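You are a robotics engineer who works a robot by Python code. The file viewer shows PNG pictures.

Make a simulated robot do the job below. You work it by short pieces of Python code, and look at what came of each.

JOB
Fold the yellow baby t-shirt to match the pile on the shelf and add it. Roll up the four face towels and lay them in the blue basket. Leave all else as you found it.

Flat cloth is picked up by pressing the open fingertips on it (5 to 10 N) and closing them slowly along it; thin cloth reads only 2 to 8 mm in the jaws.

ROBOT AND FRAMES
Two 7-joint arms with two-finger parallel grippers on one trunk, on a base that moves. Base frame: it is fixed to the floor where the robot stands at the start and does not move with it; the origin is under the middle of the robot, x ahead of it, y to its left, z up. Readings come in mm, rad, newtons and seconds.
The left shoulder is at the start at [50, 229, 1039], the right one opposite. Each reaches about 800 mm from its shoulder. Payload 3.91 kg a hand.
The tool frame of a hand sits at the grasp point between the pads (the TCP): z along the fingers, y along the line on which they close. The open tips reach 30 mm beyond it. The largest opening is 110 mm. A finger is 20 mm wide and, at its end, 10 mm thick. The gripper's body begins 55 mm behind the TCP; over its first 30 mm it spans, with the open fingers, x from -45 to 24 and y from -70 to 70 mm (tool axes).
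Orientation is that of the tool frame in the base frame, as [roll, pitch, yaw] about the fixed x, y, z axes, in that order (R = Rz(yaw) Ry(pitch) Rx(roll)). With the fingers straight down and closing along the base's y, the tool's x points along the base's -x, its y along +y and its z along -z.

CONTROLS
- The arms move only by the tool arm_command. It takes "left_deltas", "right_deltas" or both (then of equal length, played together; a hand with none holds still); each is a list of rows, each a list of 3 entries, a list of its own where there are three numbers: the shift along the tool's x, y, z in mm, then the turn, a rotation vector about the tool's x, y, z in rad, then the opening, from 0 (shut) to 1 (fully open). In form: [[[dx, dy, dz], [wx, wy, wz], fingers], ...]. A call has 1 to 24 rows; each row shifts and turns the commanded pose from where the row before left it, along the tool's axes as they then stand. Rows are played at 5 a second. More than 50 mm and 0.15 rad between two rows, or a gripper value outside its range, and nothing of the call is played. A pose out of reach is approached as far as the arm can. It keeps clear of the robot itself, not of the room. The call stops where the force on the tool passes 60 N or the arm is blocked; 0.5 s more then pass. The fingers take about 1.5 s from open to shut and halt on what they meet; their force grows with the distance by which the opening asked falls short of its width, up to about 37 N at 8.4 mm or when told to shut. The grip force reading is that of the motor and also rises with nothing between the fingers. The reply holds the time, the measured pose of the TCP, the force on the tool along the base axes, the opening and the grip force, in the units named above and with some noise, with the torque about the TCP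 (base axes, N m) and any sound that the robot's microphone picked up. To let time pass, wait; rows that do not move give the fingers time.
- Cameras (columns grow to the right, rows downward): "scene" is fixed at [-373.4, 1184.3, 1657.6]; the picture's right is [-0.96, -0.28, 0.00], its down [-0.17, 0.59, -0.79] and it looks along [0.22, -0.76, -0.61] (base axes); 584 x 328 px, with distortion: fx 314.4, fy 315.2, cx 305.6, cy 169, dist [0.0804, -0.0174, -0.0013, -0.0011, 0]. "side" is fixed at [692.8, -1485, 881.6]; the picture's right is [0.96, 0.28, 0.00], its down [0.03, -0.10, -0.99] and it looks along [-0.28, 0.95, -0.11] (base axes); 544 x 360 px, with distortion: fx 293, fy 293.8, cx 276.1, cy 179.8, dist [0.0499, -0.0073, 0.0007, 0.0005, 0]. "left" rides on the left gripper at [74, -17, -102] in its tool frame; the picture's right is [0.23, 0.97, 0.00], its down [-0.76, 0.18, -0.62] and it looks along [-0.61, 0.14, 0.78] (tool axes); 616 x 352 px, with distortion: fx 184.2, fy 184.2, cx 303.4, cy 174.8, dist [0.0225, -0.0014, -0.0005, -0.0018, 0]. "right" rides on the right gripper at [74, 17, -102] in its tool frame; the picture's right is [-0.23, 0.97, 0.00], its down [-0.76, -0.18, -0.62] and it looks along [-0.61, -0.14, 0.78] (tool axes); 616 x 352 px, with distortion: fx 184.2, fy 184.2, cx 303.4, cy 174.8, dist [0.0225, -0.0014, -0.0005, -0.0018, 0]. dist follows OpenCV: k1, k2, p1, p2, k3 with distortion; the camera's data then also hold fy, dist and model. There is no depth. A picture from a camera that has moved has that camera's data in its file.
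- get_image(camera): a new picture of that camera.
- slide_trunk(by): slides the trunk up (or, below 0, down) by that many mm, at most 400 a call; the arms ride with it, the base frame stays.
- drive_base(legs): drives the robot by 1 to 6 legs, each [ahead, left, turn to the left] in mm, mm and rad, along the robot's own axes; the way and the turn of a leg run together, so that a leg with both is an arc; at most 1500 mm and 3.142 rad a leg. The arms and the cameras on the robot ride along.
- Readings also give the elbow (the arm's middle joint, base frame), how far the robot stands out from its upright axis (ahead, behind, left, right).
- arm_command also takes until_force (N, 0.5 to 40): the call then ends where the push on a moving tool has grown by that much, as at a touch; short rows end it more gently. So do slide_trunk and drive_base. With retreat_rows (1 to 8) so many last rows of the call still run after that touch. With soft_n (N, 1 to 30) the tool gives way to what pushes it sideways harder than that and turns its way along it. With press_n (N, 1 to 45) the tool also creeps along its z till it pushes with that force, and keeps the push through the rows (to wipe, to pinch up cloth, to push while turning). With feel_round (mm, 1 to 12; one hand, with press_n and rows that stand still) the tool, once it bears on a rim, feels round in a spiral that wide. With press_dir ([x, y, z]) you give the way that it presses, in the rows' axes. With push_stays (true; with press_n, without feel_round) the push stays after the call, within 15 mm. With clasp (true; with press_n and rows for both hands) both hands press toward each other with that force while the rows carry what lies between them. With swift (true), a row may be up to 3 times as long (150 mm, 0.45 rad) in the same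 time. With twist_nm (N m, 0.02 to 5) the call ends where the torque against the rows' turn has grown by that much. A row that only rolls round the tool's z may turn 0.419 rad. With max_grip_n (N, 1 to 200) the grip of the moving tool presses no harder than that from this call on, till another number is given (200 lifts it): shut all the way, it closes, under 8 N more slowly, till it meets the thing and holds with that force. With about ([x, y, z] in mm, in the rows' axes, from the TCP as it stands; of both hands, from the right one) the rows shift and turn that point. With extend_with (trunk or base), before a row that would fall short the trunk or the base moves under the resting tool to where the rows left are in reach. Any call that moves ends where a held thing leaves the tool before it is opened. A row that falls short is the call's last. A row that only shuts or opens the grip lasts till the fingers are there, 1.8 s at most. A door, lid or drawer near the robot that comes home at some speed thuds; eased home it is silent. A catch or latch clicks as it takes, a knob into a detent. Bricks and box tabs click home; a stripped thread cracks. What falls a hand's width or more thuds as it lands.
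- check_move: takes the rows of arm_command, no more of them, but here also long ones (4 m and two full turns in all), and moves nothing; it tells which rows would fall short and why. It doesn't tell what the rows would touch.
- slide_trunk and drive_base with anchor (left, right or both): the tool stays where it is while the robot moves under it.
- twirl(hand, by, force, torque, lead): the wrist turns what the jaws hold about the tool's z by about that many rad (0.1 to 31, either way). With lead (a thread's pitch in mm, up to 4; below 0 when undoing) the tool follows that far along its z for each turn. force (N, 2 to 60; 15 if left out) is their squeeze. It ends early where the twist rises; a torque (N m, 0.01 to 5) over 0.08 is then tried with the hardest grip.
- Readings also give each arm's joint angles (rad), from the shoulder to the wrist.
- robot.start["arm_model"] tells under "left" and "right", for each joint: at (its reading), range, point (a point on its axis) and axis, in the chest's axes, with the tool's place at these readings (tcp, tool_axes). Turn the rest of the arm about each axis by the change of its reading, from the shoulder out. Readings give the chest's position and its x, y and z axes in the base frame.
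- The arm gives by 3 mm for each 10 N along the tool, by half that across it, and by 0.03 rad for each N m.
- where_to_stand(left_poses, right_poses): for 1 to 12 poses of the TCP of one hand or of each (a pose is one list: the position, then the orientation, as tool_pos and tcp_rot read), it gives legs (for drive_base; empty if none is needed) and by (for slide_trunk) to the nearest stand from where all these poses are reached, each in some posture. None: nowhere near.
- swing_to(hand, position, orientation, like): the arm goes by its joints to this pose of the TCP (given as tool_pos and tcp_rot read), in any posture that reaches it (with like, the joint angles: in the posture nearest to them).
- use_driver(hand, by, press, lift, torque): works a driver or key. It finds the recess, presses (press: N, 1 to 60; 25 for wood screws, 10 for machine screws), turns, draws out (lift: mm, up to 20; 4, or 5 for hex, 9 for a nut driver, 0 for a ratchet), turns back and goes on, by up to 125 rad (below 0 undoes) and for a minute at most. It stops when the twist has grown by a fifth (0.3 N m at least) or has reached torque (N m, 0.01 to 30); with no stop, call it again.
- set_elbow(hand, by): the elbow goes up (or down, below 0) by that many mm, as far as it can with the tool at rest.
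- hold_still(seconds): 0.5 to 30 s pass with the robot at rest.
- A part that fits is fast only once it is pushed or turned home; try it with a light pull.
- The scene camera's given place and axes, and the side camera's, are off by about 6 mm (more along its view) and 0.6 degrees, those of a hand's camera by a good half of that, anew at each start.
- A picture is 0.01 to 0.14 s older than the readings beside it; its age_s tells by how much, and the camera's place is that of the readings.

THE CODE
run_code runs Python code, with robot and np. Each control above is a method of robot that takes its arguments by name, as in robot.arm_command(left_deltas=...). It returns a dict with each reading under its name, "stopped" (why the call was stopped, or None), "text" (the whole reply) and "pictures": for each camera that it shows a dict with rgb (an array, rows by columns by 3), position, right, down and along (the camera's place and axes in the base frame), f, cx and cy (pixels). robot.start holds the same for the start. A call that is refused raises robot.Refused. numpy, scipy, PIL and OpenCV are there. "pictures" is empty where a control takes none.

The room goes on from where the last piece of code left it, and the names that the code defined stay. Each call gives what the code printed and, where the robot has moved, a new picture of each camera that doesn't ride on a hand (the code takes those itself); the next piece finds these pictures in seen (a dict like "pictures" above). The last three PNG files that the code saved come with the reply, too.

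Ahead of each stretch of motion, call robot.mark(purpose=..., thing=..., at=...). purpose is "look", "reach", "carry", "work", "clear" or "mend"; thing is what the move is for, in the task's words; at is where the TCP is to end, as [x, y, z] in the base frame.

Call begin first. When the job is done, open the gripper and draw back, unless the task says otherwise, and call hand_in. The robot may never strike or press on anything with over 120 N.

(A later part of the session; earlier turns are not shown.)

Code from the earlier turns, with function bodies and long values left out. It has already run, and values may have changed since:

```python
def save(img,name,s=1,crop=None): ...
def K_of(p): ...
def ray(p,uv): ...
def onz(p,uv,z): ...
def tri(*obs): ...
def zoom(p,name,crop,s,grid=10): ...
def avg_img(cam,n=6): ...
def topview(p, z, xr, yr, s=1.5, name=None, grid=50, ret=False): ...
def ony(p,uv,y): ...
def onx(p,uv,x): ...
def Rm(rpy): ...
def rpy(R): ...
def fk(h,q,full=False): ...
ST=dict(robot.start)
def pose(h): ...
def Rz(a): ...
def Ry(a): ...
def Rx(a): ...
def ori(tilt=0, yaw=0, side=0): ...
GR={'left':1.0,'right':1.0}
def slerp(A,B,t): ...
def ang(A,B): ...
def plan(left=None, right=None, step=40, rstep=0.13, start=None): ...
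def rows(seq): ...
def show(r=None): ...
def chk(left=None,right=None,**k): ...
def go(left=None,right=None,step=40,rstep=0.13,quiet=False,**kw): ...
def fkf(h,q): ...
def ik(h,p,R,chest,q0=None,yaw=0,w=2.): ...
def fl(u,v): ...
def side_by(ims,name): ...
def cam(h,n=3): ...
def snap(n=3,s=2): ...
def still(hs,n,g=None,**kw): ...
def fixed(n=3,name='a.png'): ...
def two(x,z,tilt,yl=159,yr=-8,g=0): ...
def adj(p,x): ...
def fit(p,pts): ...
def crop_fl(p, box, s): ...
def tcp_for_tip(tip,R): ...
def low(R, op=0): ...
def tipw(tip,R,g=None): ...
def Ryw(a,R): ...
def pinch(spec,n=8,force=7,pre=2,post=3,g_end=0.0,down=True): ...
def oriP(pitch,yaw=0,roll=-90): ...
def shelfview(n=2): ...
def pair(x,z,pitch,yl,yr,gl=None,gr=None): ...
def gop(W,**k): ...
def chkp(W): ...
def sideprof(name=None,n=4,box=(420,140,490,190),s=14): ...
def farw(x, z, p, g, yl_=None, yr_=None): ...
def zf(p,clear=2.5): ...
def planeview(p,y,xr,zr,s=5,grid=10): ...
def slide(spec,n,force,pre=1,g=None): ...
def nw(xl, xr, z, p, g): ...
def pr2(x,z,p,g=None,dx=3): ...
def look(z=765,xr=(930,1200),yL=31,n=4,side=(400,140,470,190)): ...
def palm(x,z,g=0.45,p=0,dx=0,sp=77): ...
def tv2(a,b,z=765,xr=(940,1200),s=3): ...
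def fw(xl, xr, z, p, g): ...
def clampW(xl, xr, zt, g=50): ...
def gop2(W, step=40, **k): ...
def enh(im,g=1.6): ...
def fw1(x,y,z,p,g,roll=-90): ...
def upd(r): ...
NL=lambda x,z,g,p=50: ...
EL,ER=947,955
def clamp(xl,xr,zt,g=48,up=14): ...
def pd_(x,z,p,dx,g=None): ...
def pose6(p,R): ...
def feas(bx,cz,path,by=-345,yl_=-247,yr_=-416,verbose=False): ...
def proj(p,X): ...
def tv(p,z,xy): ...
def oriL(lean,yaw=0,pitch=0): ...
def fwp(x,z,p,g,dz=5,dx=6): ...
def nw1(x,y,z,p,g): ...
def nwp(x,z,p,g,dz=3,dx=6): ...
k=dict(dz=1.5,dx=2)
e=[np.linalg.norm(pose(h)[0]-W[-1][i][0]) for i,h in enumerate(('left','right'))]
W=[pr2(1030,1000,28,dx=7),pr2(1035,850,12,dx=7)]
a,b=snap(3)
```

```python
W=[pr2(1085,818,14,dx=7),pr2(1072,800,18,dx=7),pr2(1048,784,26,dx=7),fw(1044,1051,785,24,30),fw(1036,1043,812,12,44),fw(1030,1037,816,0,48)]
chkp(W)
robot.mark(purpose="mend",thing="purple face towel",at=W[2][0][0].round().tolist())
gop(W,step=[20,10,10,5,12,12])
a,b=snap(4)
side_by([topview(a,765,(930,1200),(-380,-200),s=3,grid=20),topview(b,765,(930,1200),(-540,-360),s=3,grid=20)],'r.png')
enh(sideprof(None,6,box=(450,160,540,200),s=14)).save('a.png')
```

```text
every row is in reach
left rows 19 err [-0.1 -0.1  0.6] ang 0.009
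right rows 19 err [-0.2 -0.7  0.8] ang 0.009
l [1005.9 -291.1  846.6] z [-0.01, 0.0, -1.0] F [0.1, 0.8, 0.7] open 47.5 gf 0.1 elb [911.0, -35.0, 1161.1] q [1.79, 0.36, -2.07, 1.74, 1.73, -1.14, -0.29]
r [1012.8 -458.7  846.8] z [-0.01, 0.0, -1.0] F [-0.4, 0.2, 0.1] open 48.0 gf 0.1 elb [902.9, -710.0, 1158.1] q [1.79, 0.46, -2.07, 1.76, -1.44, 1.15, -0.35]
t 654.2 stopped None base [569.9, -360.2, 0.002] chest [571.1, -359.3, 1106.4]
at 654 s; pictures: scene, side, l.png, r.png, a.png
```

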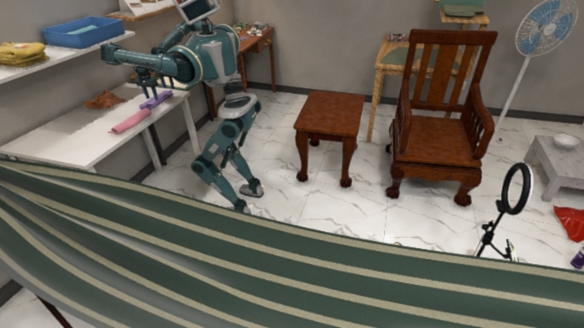

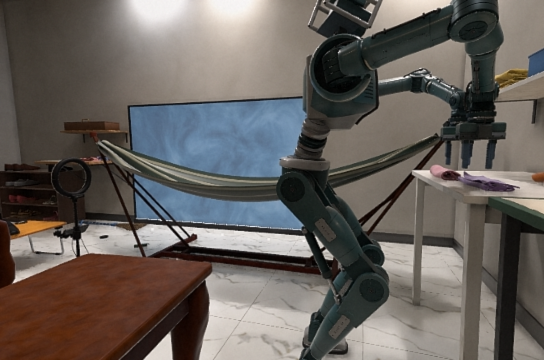

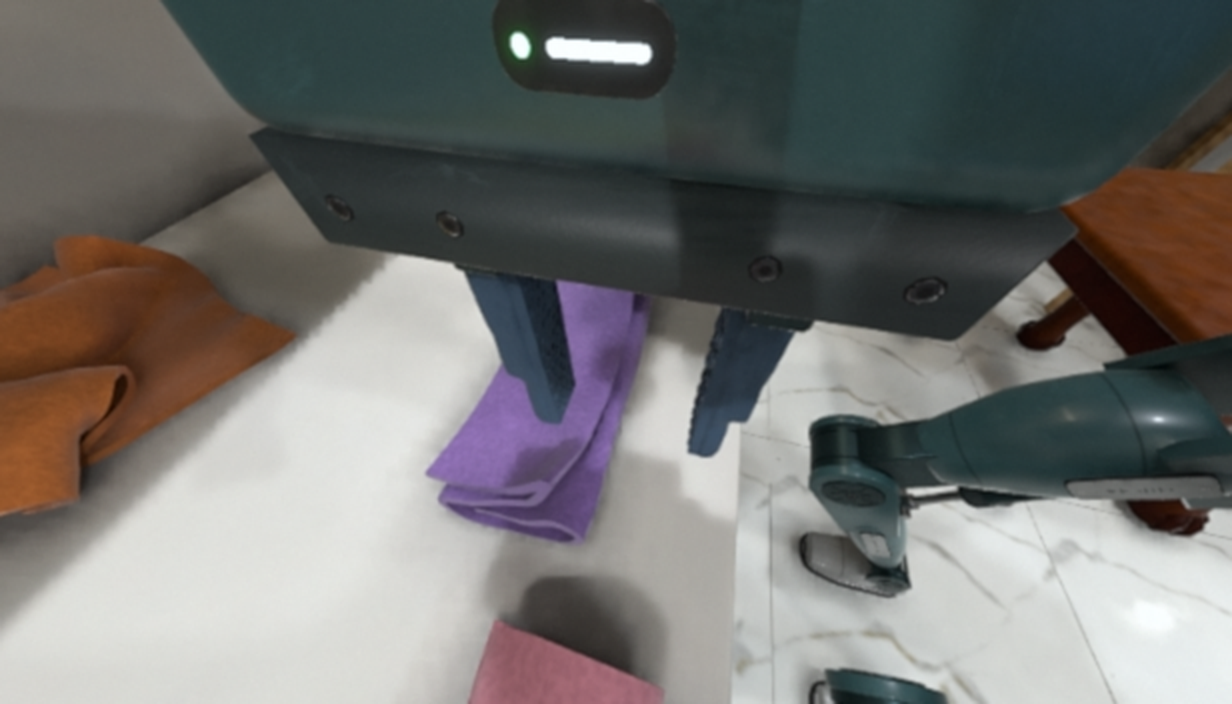

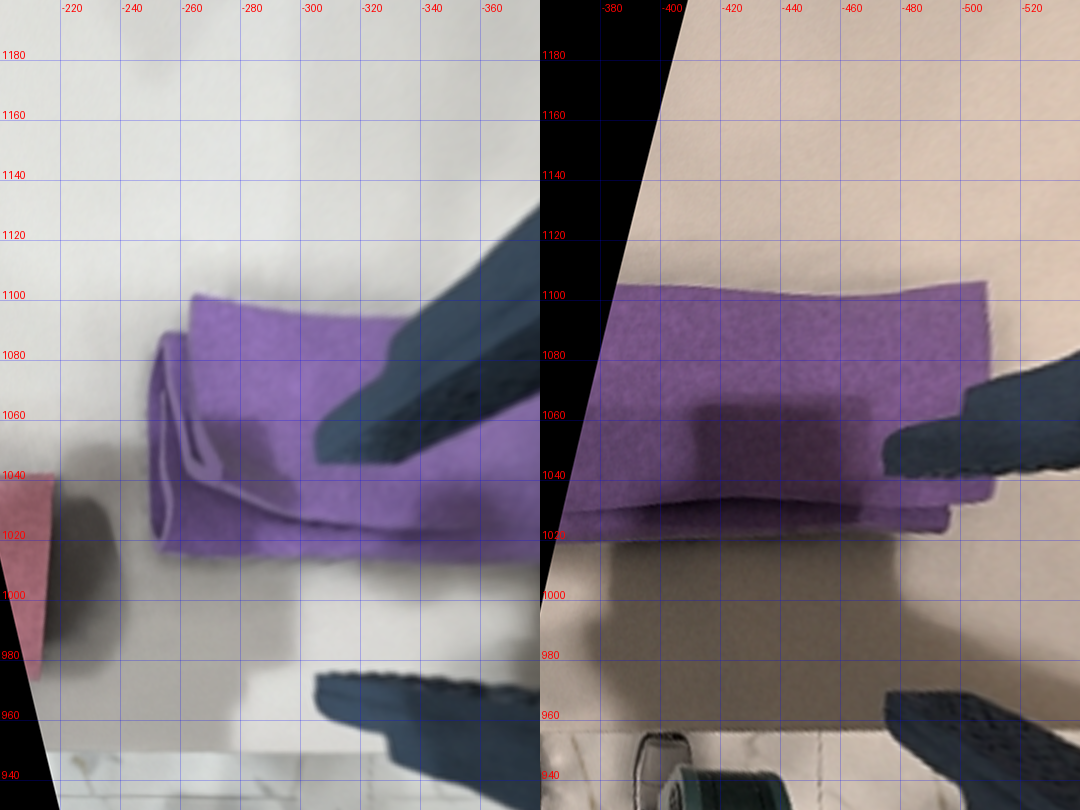

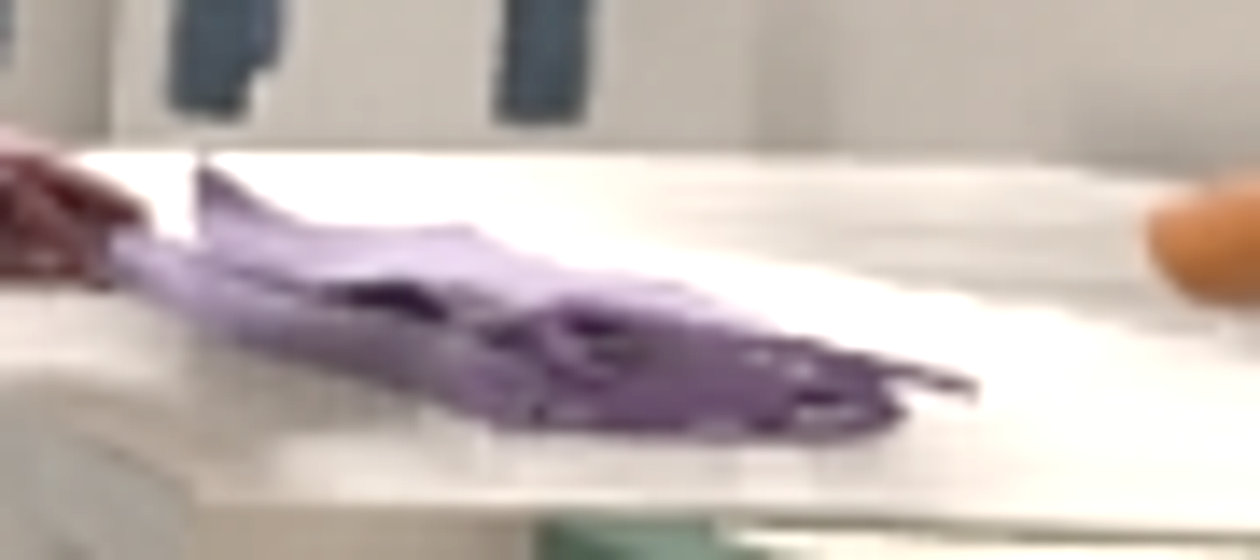

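```python
yl,yr=-281,-452
def nwq(xl,xr,z,p,g): return nw1(xl,yl,z,p,g),nw1(xr,yr,z,p,g)
W=[nwq(1026,1031,785,4,58),nwq(1026,1031,761,3,58)]
robot.mark(purpose="mend",thing="purple face towel",at=W[-1][0][0].round().tolist())
gop(W,step=[15,8])
W=[nwq(1026,1031,761,0,82),nwq(1026,1031,761,-1.3,110)]
gop(W,step=[3,3])
a,b=snap(4)
side_by([topview(a,762,(990,1200),(-380,-200),s=3.3,grid=20),topview(b,762,(990,1200),(-540,-360),s=3.3,grid=20)],'r.png')
enh(sideprof(None,6,box=(460,160,544,200),s=14)).save('a.png')
```

```text
left rows 8 err [-0.4  0.1  1.3] ang 0.007
right rows 8 err [-0.2  0.5  0.9] ang 0.004
l [1053.  -280.9  793.8] z [0.05, -0.01, -1.0] F [0.0, 1.0, 4.2] open 57.4 gf 0.2 elb [919.2, -47.0, 1127.0] q [1.67, 0.32, -2.12, 1.54, 1.65, -1.04, -0.39]
r [1058.2 -451.5  793.4] z [0.06, -0.0, -1.0] F [0.7, 1.0, 2.8] open 58.5 gf 0.0 elb [917.0, -682.8, 1122.0] q [1.66, 0.37, -2.1, 1.55, -1.52, 1.06, -0.41]
t 656.8 stopped None base [570.0, -360.2, 0.002] chest [570.8, -359.2, 1106.4]
left rows 10 err [ 0.8  1.  -1.1] ang 0.003
right rows 10 err [-1.2 -0.2 -0.2] ang 0.009
l [1082.5 -280.   788.6] z [-0.02, -0.0, -1.0] F [-0.4, 0.4, 2.8] open 110.0 gf 0.4 elb [924.0, -62.9, 1107.9] q [1.61, 0.27, -2.06, 1.32, 1.76, -1.13, -0.58]
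r [1085.5 -452.2  789.5] z [-0.03, -0.0, -1.0] F [-0.9, -0.1, 1.7] open 110.0 gf 0.2 elb [923.2, -665.9, 1105.2] q [1.6, 0.31, -2.05, 1.32, -1.39, 1.14, -0.61]
t 659.7 stopped None base [569.9, -360.2, 0.002] chest [570.9, -359.2, 1106.4]
at 660 s; pictures: scene, side, l.png, r.png, a.png
```

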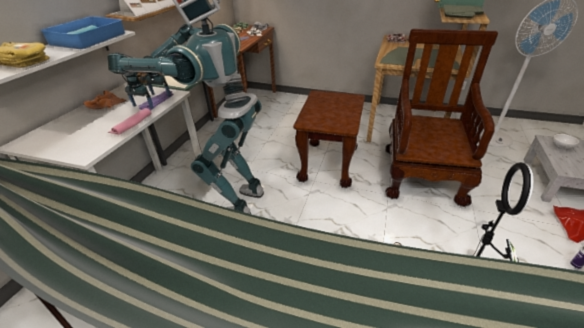

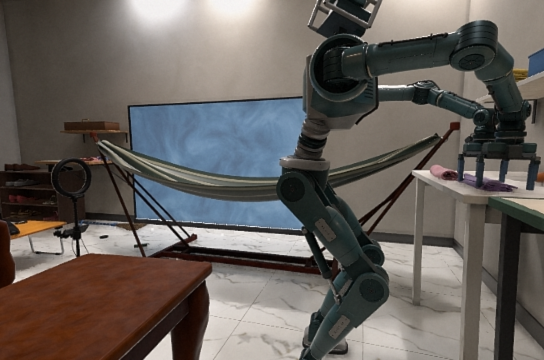

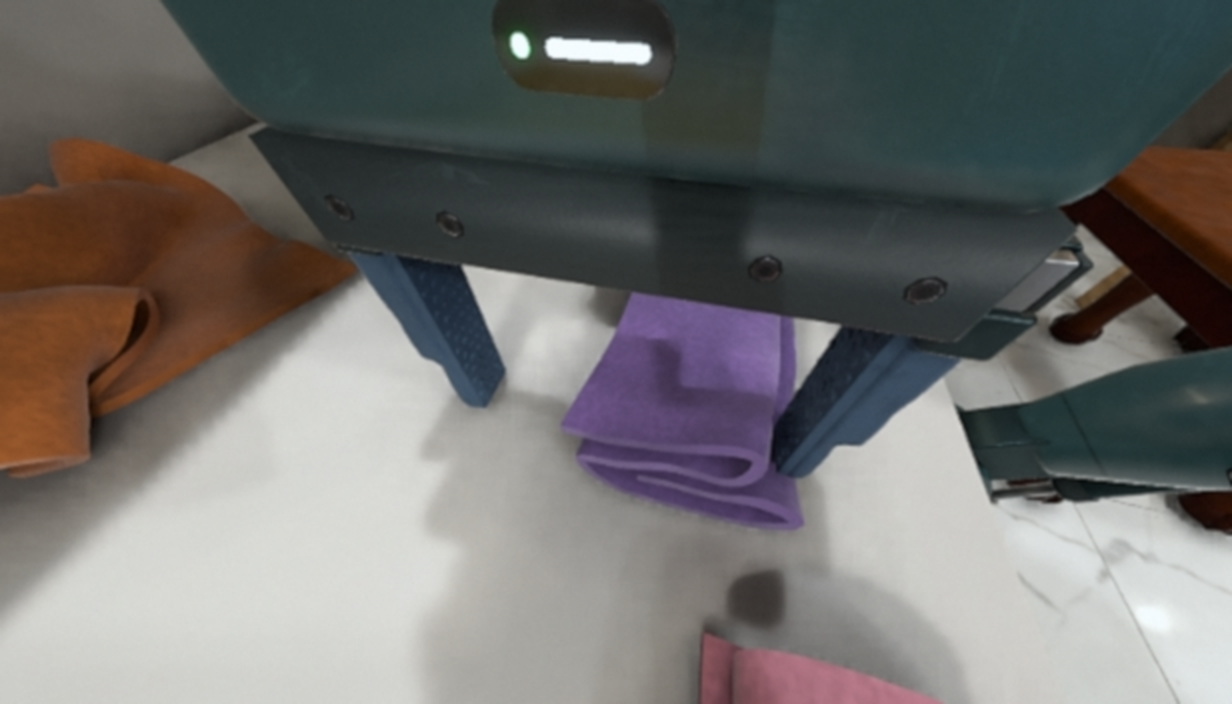

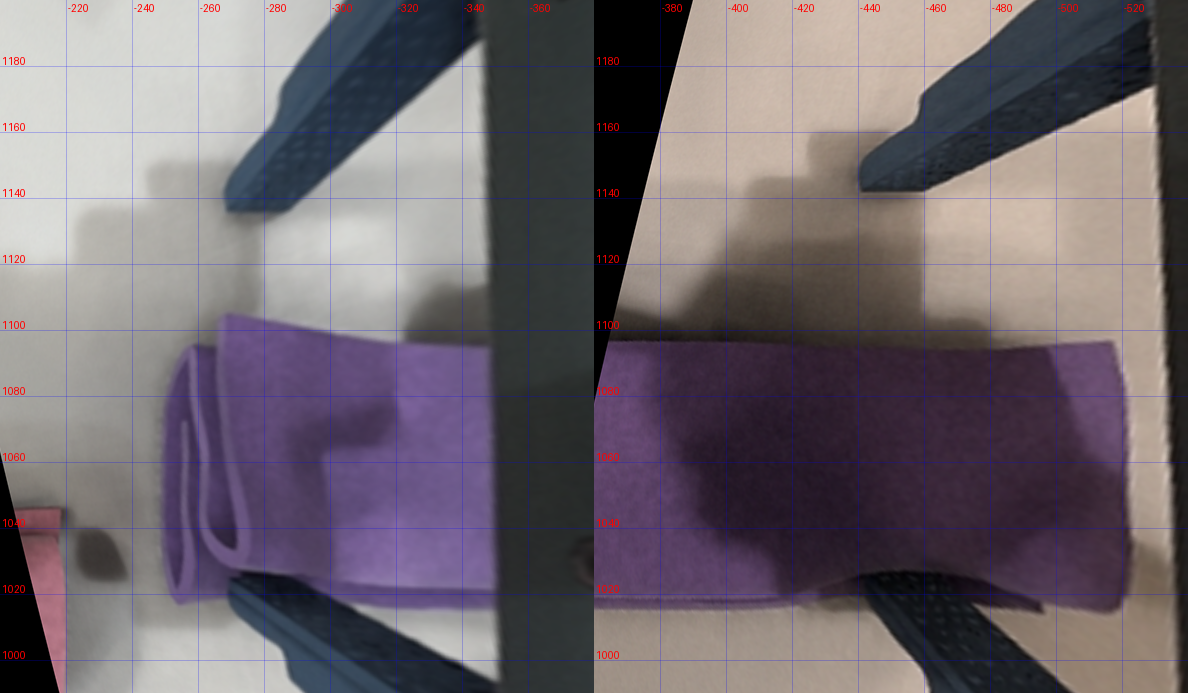

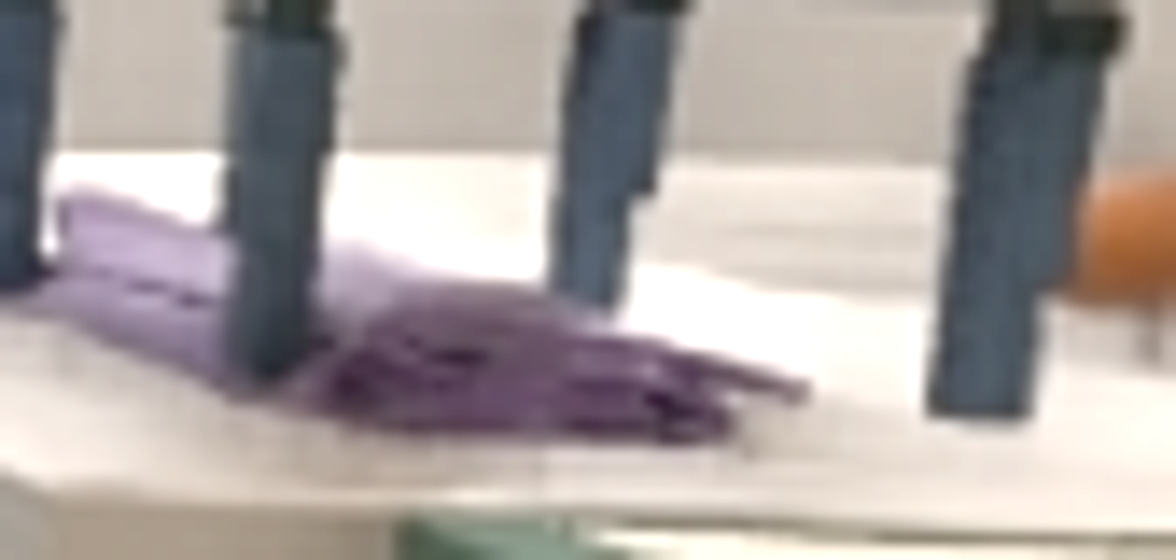

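```python
def two(xn,zn,xf,zf,y):
    w=np.hypot(xf-xn,zf-zn);p=np.degrees(np.arctan2(zf-zn,xf-xn))
    return tipw(((xn+xf)/2,y,(zn+zf)/2),oriP(p),min(w/110,1))
W=[(two(1027,761,1130,781,yl),two(1031,761,1128,781,yr)),(two(1027,761,1093,777,yl),two(1031,761,1085,775,yr)),(two(1027,760.3,1093,756.3,yl),two(1031,760.3,1085,756.3,yr))]
gop(W,step=[6,7,3],rstep=0.07)
a,b=snap(3)
side_by([topview(a,759,(1000,1160),(-340,-220),s=5,grid=10),topview(b,759,(1000,1160),(-520,-400),s=5,grid=10)],'r.png')
enh(sideprof(None,6,box=(460,160,544,200),s=14)).save('a.png')
```

```text
left rows 13 err [ 0.6 -1.1  2.7] ang 0.007
right rows 13 err [ 0.9 -0.3  4. ] ang 0.017
l [1062.4 -282.1  790.9] z [-0.05, 0.0, -1.0] F [0.5, 0.2, 6.7] open 64.2 gf 0.3 elb [923.1, -60.0, 1115.0] q [1.63, 0.28, -2.09, 1.39, 1.78, -1.12, -0.55]
r [1061.1 -452.3  792.2] z [-0.06, 0.0, -1.0] F [-1.4, -0.2, 11.1] open 52.8 gf 0.1 elb [919.9, -674.0, 1116.1] q [1.64, 0.34, -2.08, 1.43, -1.37, 1.12, -0.55]
t 663.3 stopped None base [570.0, -360.2, 0.002] chest [570.1, -359.4, 1106.5]
at 663 s; pictures: scene, side, l.png, r.png, a.png
```

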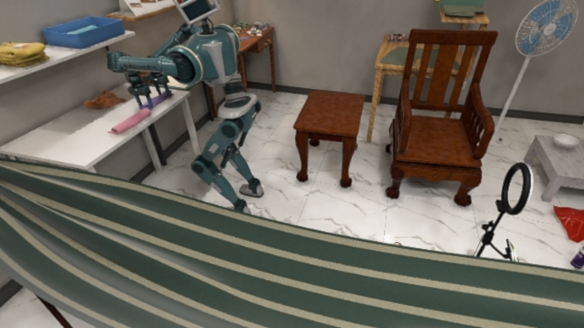

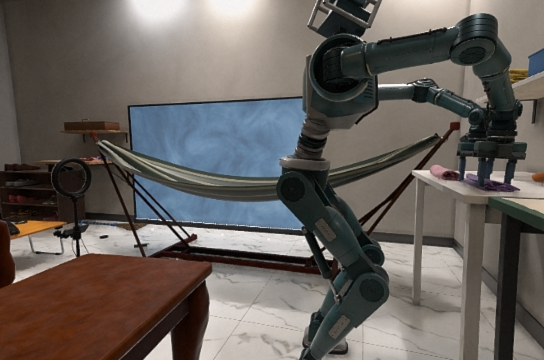

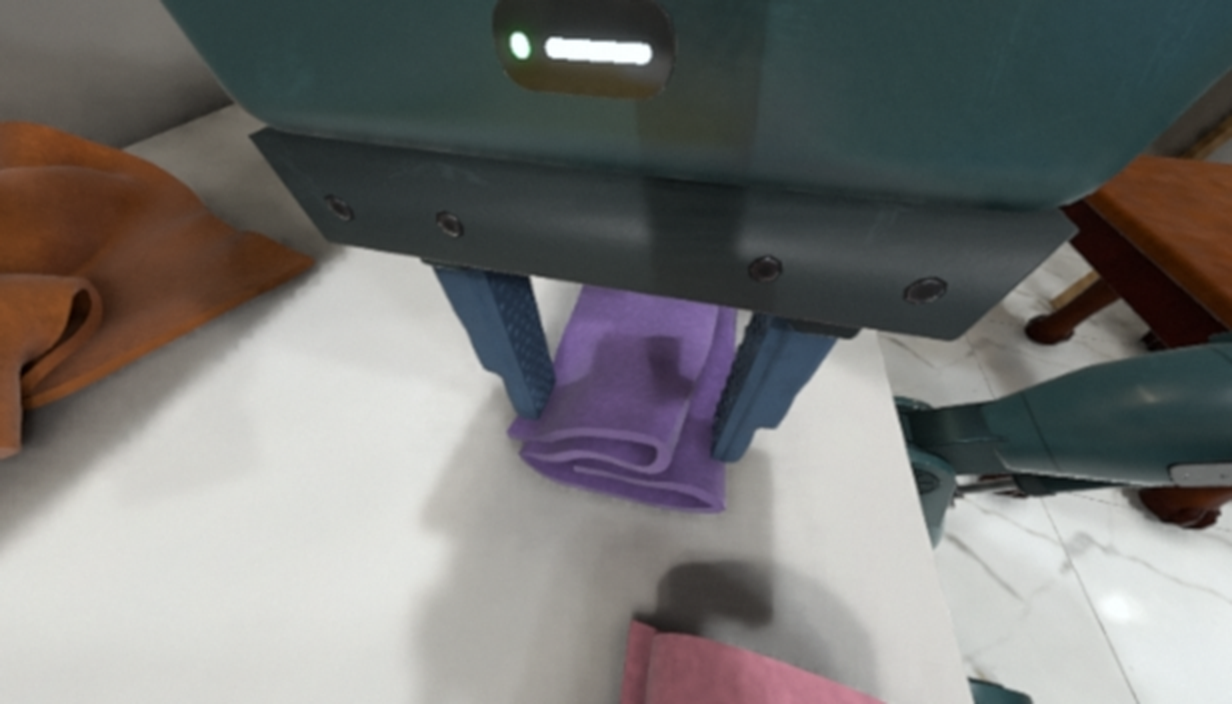

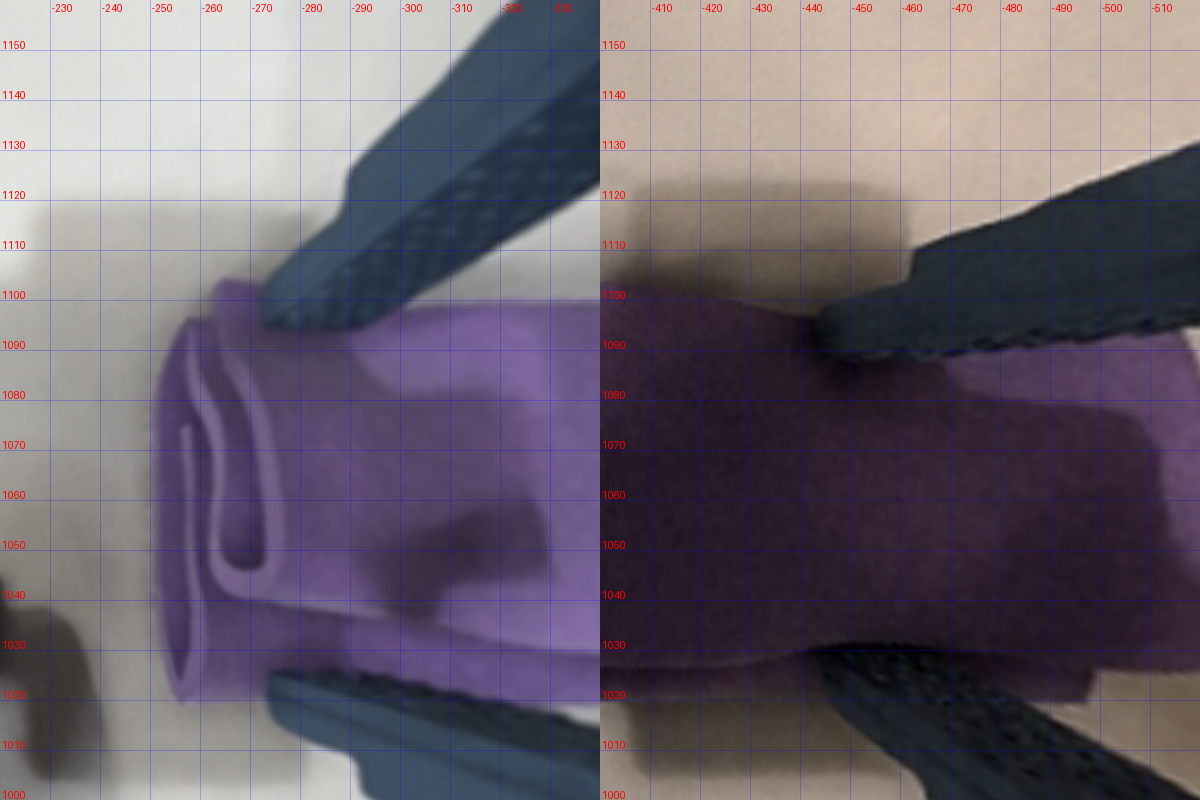

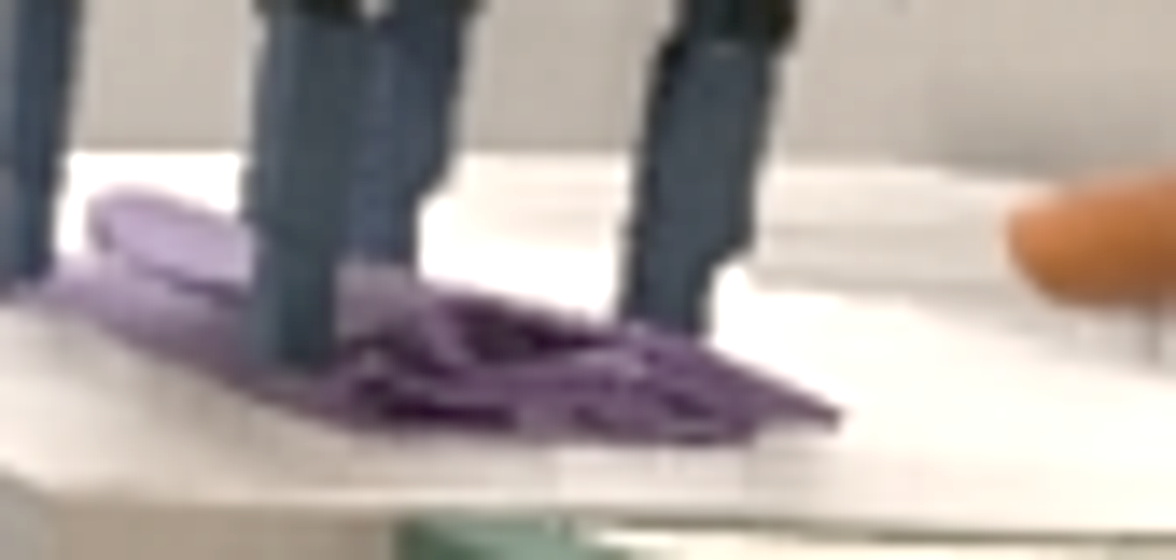

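```python
print(yl,yr)
show() if False else None
```

```text
-281 -452
at 663 s; pictures: none, as the robot has not moved
```

```python
show()
a,b=snap(4)
S,D=fixed()
print(GR, EL, ER)
```

```text
l [1062.4 -282.1  790.9] z [-0.05, 0.0, -1.0] F [0.5, 0.2, 6.7] open 64.2 gf 0.3 elb [923.1, -60.0, 1115.0] q [1.63, 0.28, -2.09, 1.39, 1.78, -1.12, -0.55]
r [1061.1 -452.3  792.2] z [-0.06, 0.0, -1.0] F [-1.4, -0.2, 11.1] open 52.8 gf 0.1 elb [919.9, -674.0, 1116.1] q [1.64, 0.34, -2.08, 1.43, -1.37, 1.12, -0.55]
t 663.3 stopped None base [570.0, -360.2, 0.002] chest [570.1, -359.4, 1106.5]
{'left': 0.6011009183569651, 'right': 0.49225404984294124} 947 955
at 663 s; pictures: l.png, r.png, a.png
```

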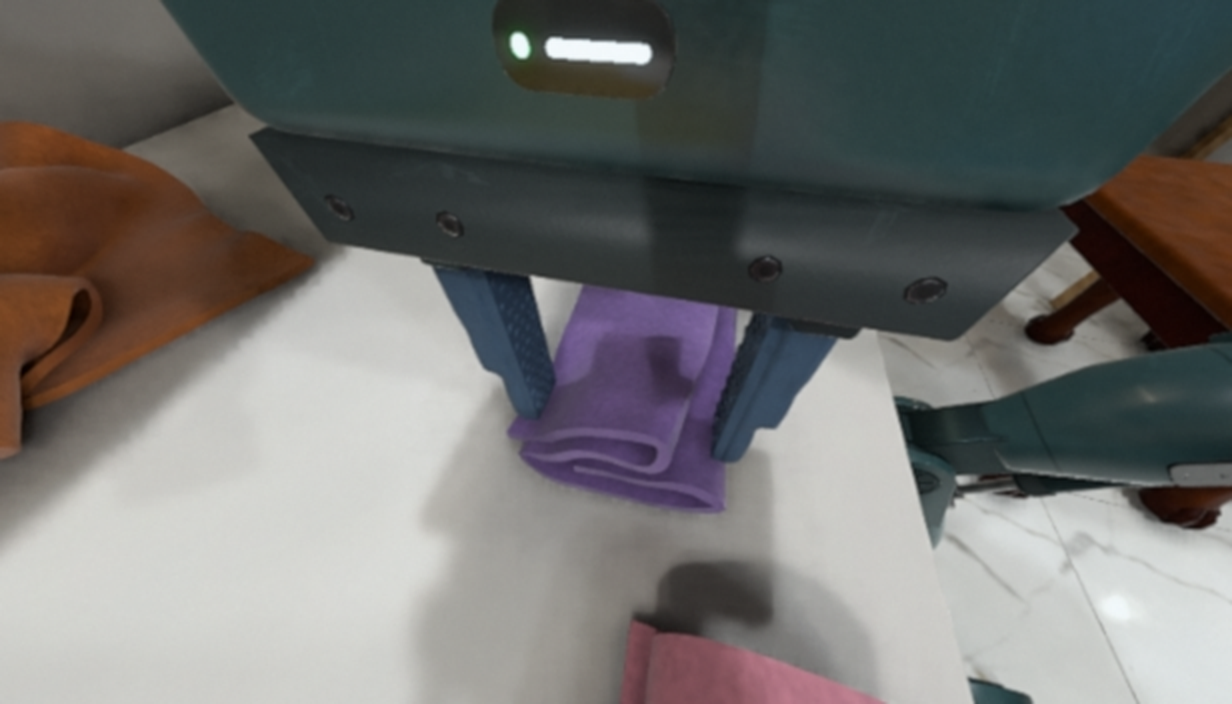

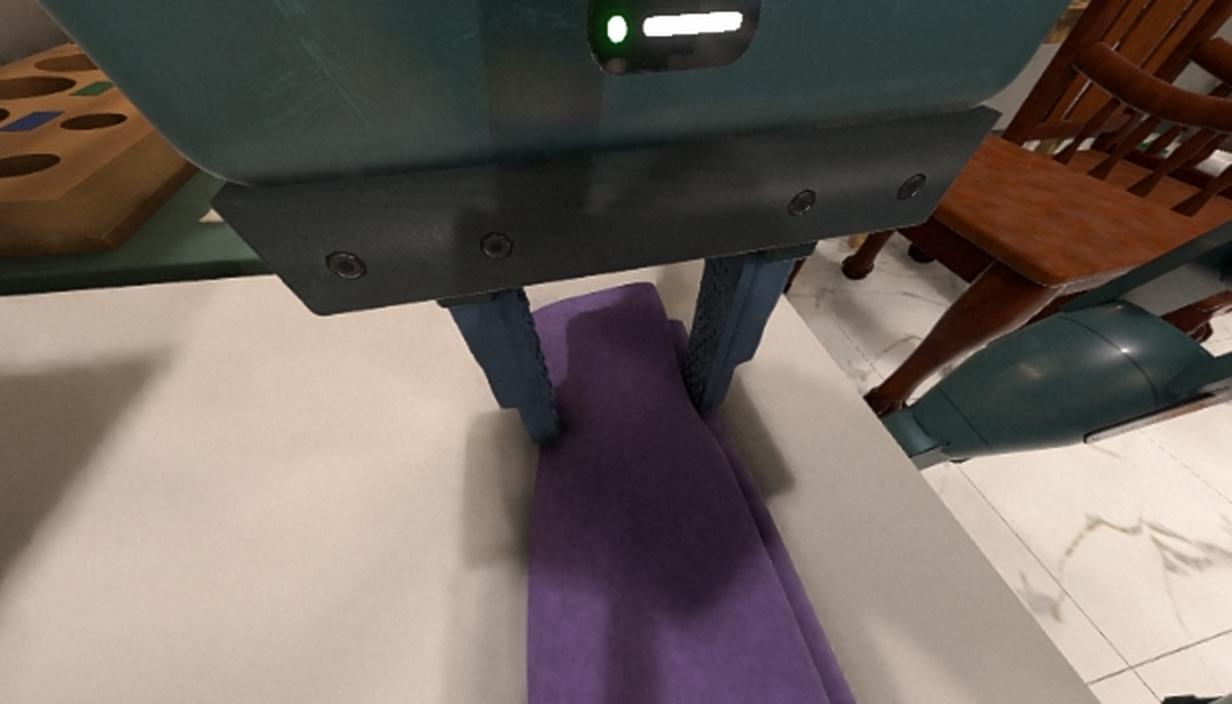

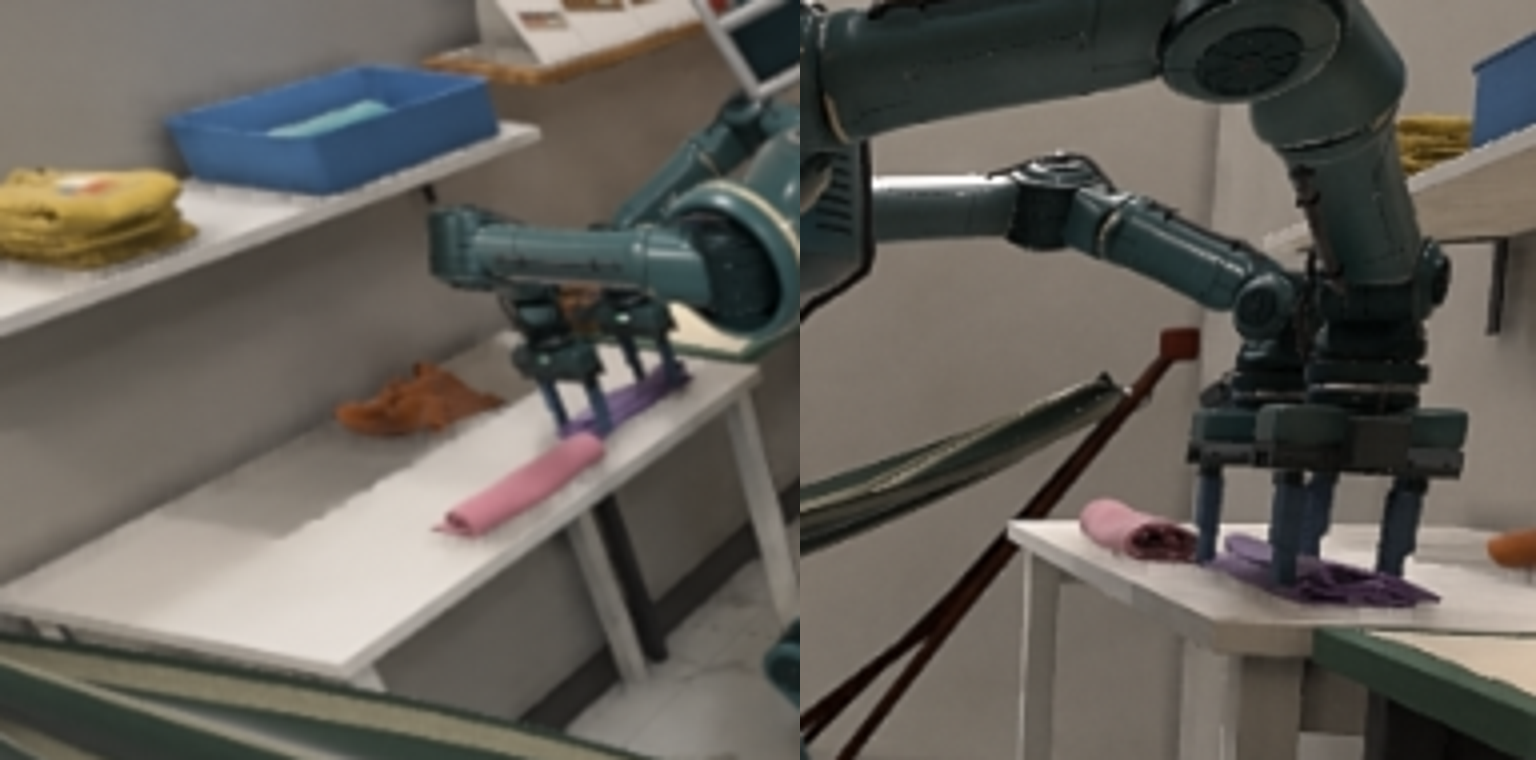

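```python
robot.mark(purpose='mend',thing='purple face towel',at=[1083,-281,790])
W=[(two(1029,762.3,1137,758.4,yl),two(1033,763.4,1141,759.6,yr))]
gop(W,step=3.2)
print(ST['left_contact_torque'] if 'left_contact_torque' in ST else [k for k in ST])
a,b=snap(4)
```

```text
left rows 9 err [-1.1  0.  -1.6] ang 0.004
right rows 9 err [-0.5  0.1 -1.4] ang 0.005
l [1083.  -281.   788.7] z [-0.04, 0.0, -1.0] F [-0.7, 1.2, 4.3] open 107.6 gf 0.0 elb [925.0, -69.0, 1111.0] q [1.62, 0.25, -2.09, 1.3, 1.8, -1.12, -0.61]
r [1087.6 -451.9  790.1] z [-0.04, -0.0, -1.0] F [-2.4, -0.1, 6.8] open 107.8 gf 0.1 elb [923.7, -660.9, 1108.0] q [1.61, 0.3, -2.07, 1.3, -1.36, 1.14, -0.63]
t 665.4 stopped None base [569.9, -360.2, 0.002] chest [570.3, -359.3, 1106.0]
['stopped', 'text', 't', 'left_tool_pos', 'left_tcp_rot', 'left_contact_force', 'left_ft_torque', 'left_opening', 'left_grip_force', 'left_joint angles', 'left_elbow', 'right_tool_pos', 'right_tcp_rot', 'right_contact_force', 'right_ft_torque', 'right_opening', 'right_grip_force', 'right_joint angles', 'right_elbow', 'trunk travel left (down, up)', 'robot x, y, heading', 'stands out', 'chest position', 'chest axes', 'pictures', 'arm_model', "left joints allow a turn about the tool's z of", "right joints allow a turn about the tool's z of", 'stops so far', 'stopped in leg 1', 'left_mean force', 'right_mean force', 'stopped in row 11 (left hand)', 'right hand out of reach, approached as far as the arm can', 'stopped in row 7 (right hand)']
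at 666 s; pictures: scene, side, l.png, r.png
```

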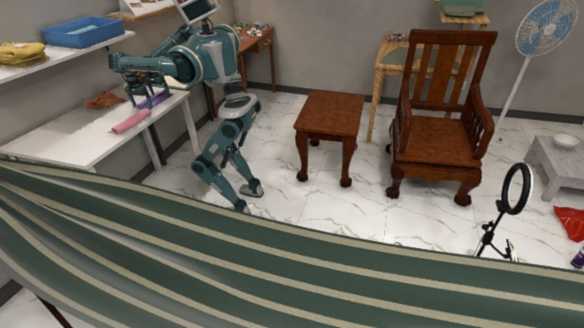

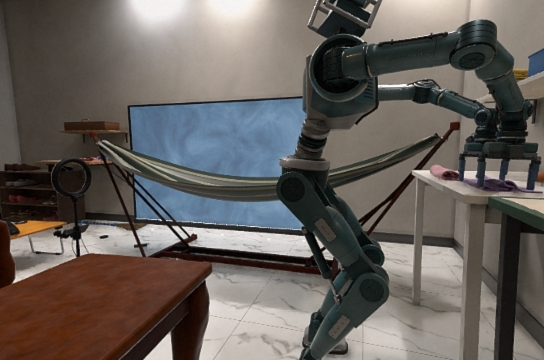

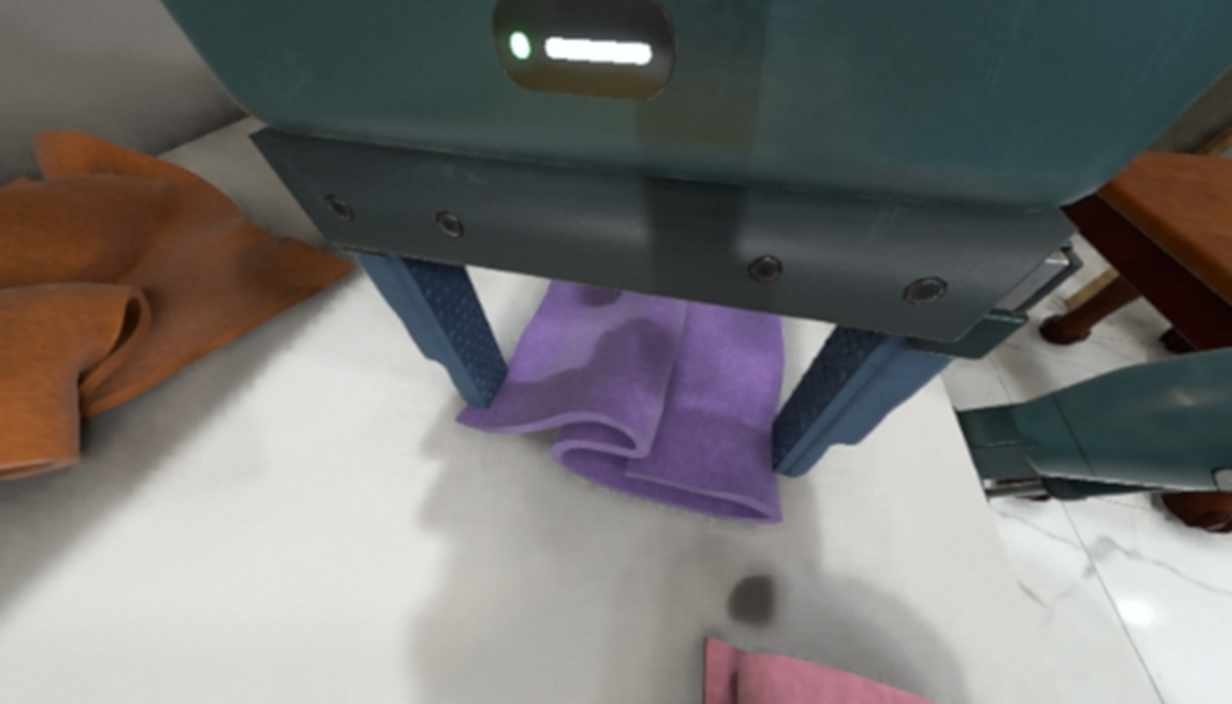

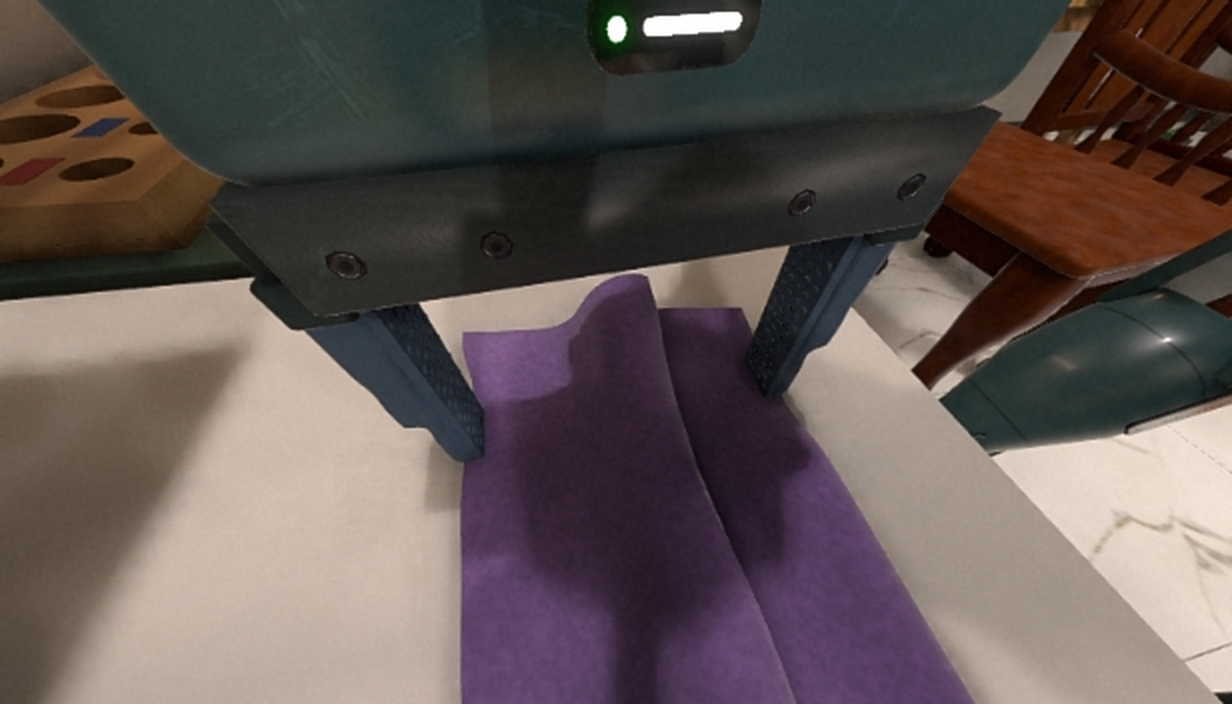

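```python
robot.mark(purpose='mend',thing='purple face towel',at=[1150,-281,795])
def fwz(xl,xr,zl,zr,p,g): return fw1(xl,yl,zl,p,g),fw1(xr,yr,zr,p,g)
W=[fwz(1139,1144,757.6,758.4,-9,108),fwz(1200,1205,757.6,758.4,-9,104)]
chkp(W)
gop(W,step=[5,6.5],rstep=0.08)
print(ST['left_ft_torque'],ST['right_ft_torque'])
a,b=snap(4)
```

```text
every row is in reach
left rows 13 err [0.7 0.4 0.2] ang 0.006
right rows 13 err [ 0.6 -0.1 -0.5] ang 0.006
l [1154.  -280.6  795.6] z [-0.15, -0.0, -0.99] F [-1.1, 0.7, 4.8] open 104.3 gf 0.1 elb [928.0, -145.9, 1066.0] q [1.47, 0.0, -1.97, 0.57, 1.94, -1.4, -1.04]
r [1158.9 -452.1  795.7] z [-0.15, 0.0, -0.99] F [-2.4, 0.0, 7.6] open 104.1 gf 0.1 elb [930.1, -580.0, 1067.0] q [1.47, 0.04, -1.97, 0.58, -1.2, 1.4, -1.07]
t 668.7 stopped None base [569.9, -360.2, 0.002] chest [570.1, -359.3, 1106.1]
[-0.04, -0.2, 0.03] [-0.01, -0.36, -0.01]
at 669 s; pictures: scene, side, l.png, r.png
```

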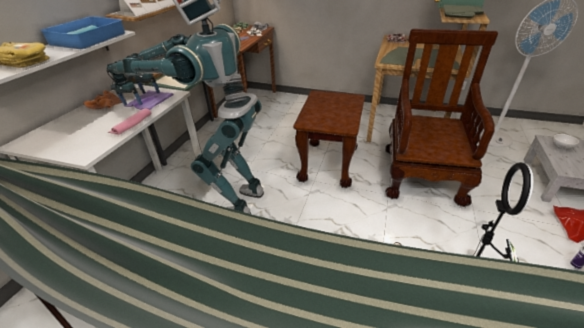

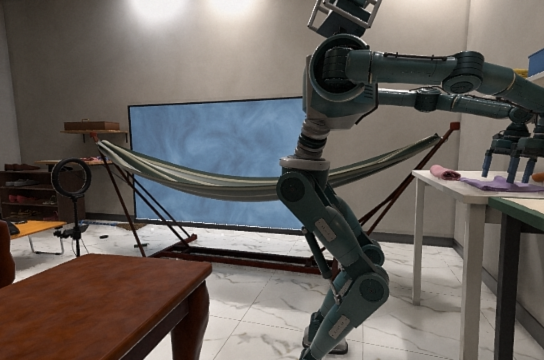

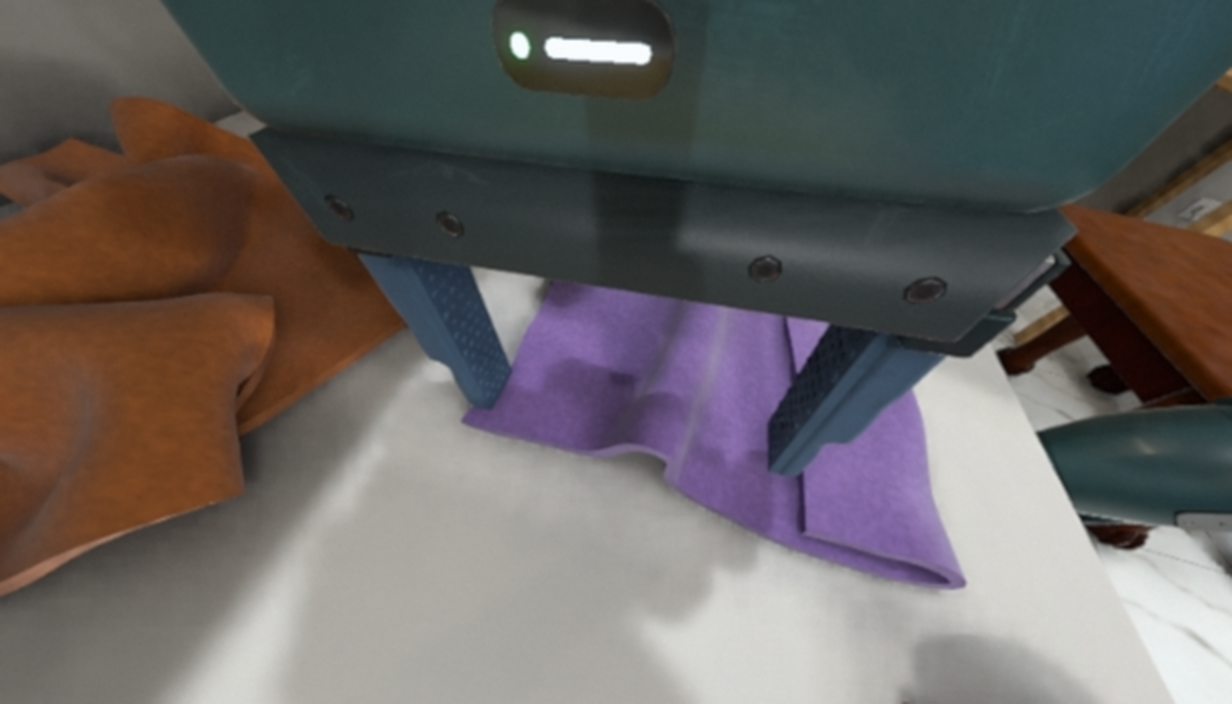

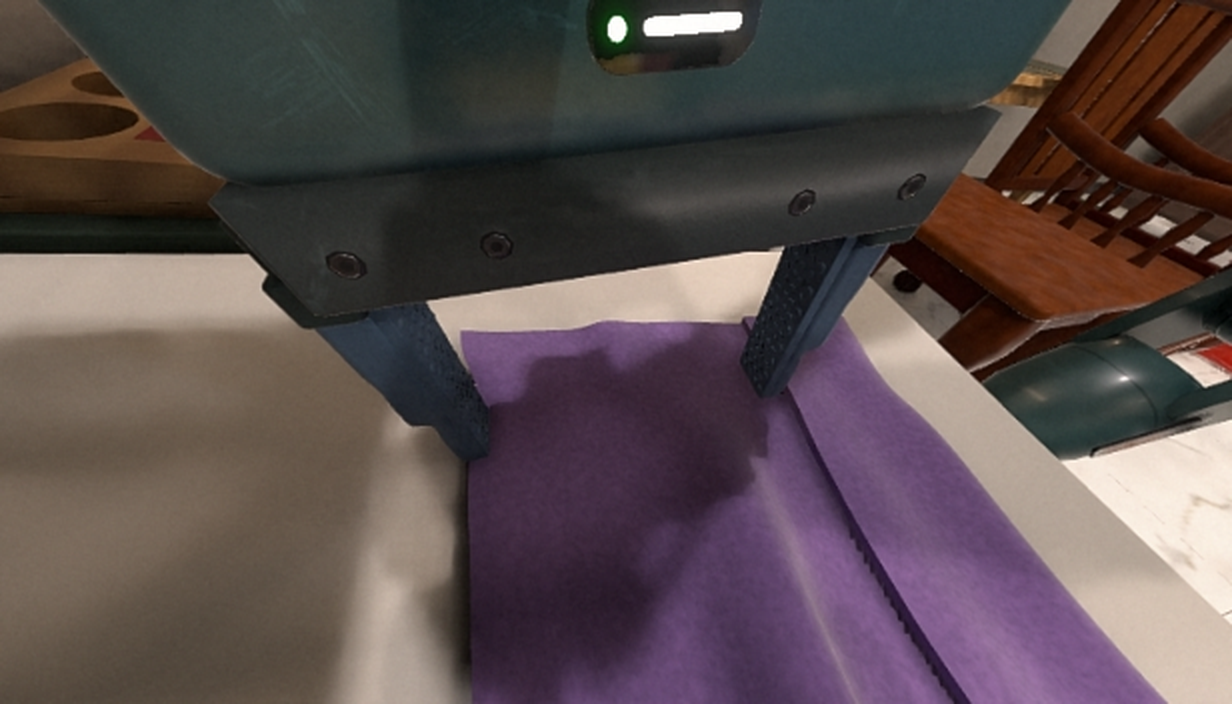

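```python
side_by([topview(a,758,(980,1280),(-420,-200),s=3,grid=20),topview(b,758,(980,1280),(-560,-330),s=3,grid=20)],'t.png')
print(onz(a,fl(463,420),759),onz(a,fl(548,284),759),onz(b,fl(461,331),759),onz(b,fl(469,462),759),onz(b,fl(471,700),759))
```

```text
[1210.3 -262.8  759. ] [1206.9 -346.4  759. ] [1221.7 -506.4  759. ] [1216.2 -440.2  759. ] [1213.4 -375.5  759. ]
at 669 s; pictures: t.png
```

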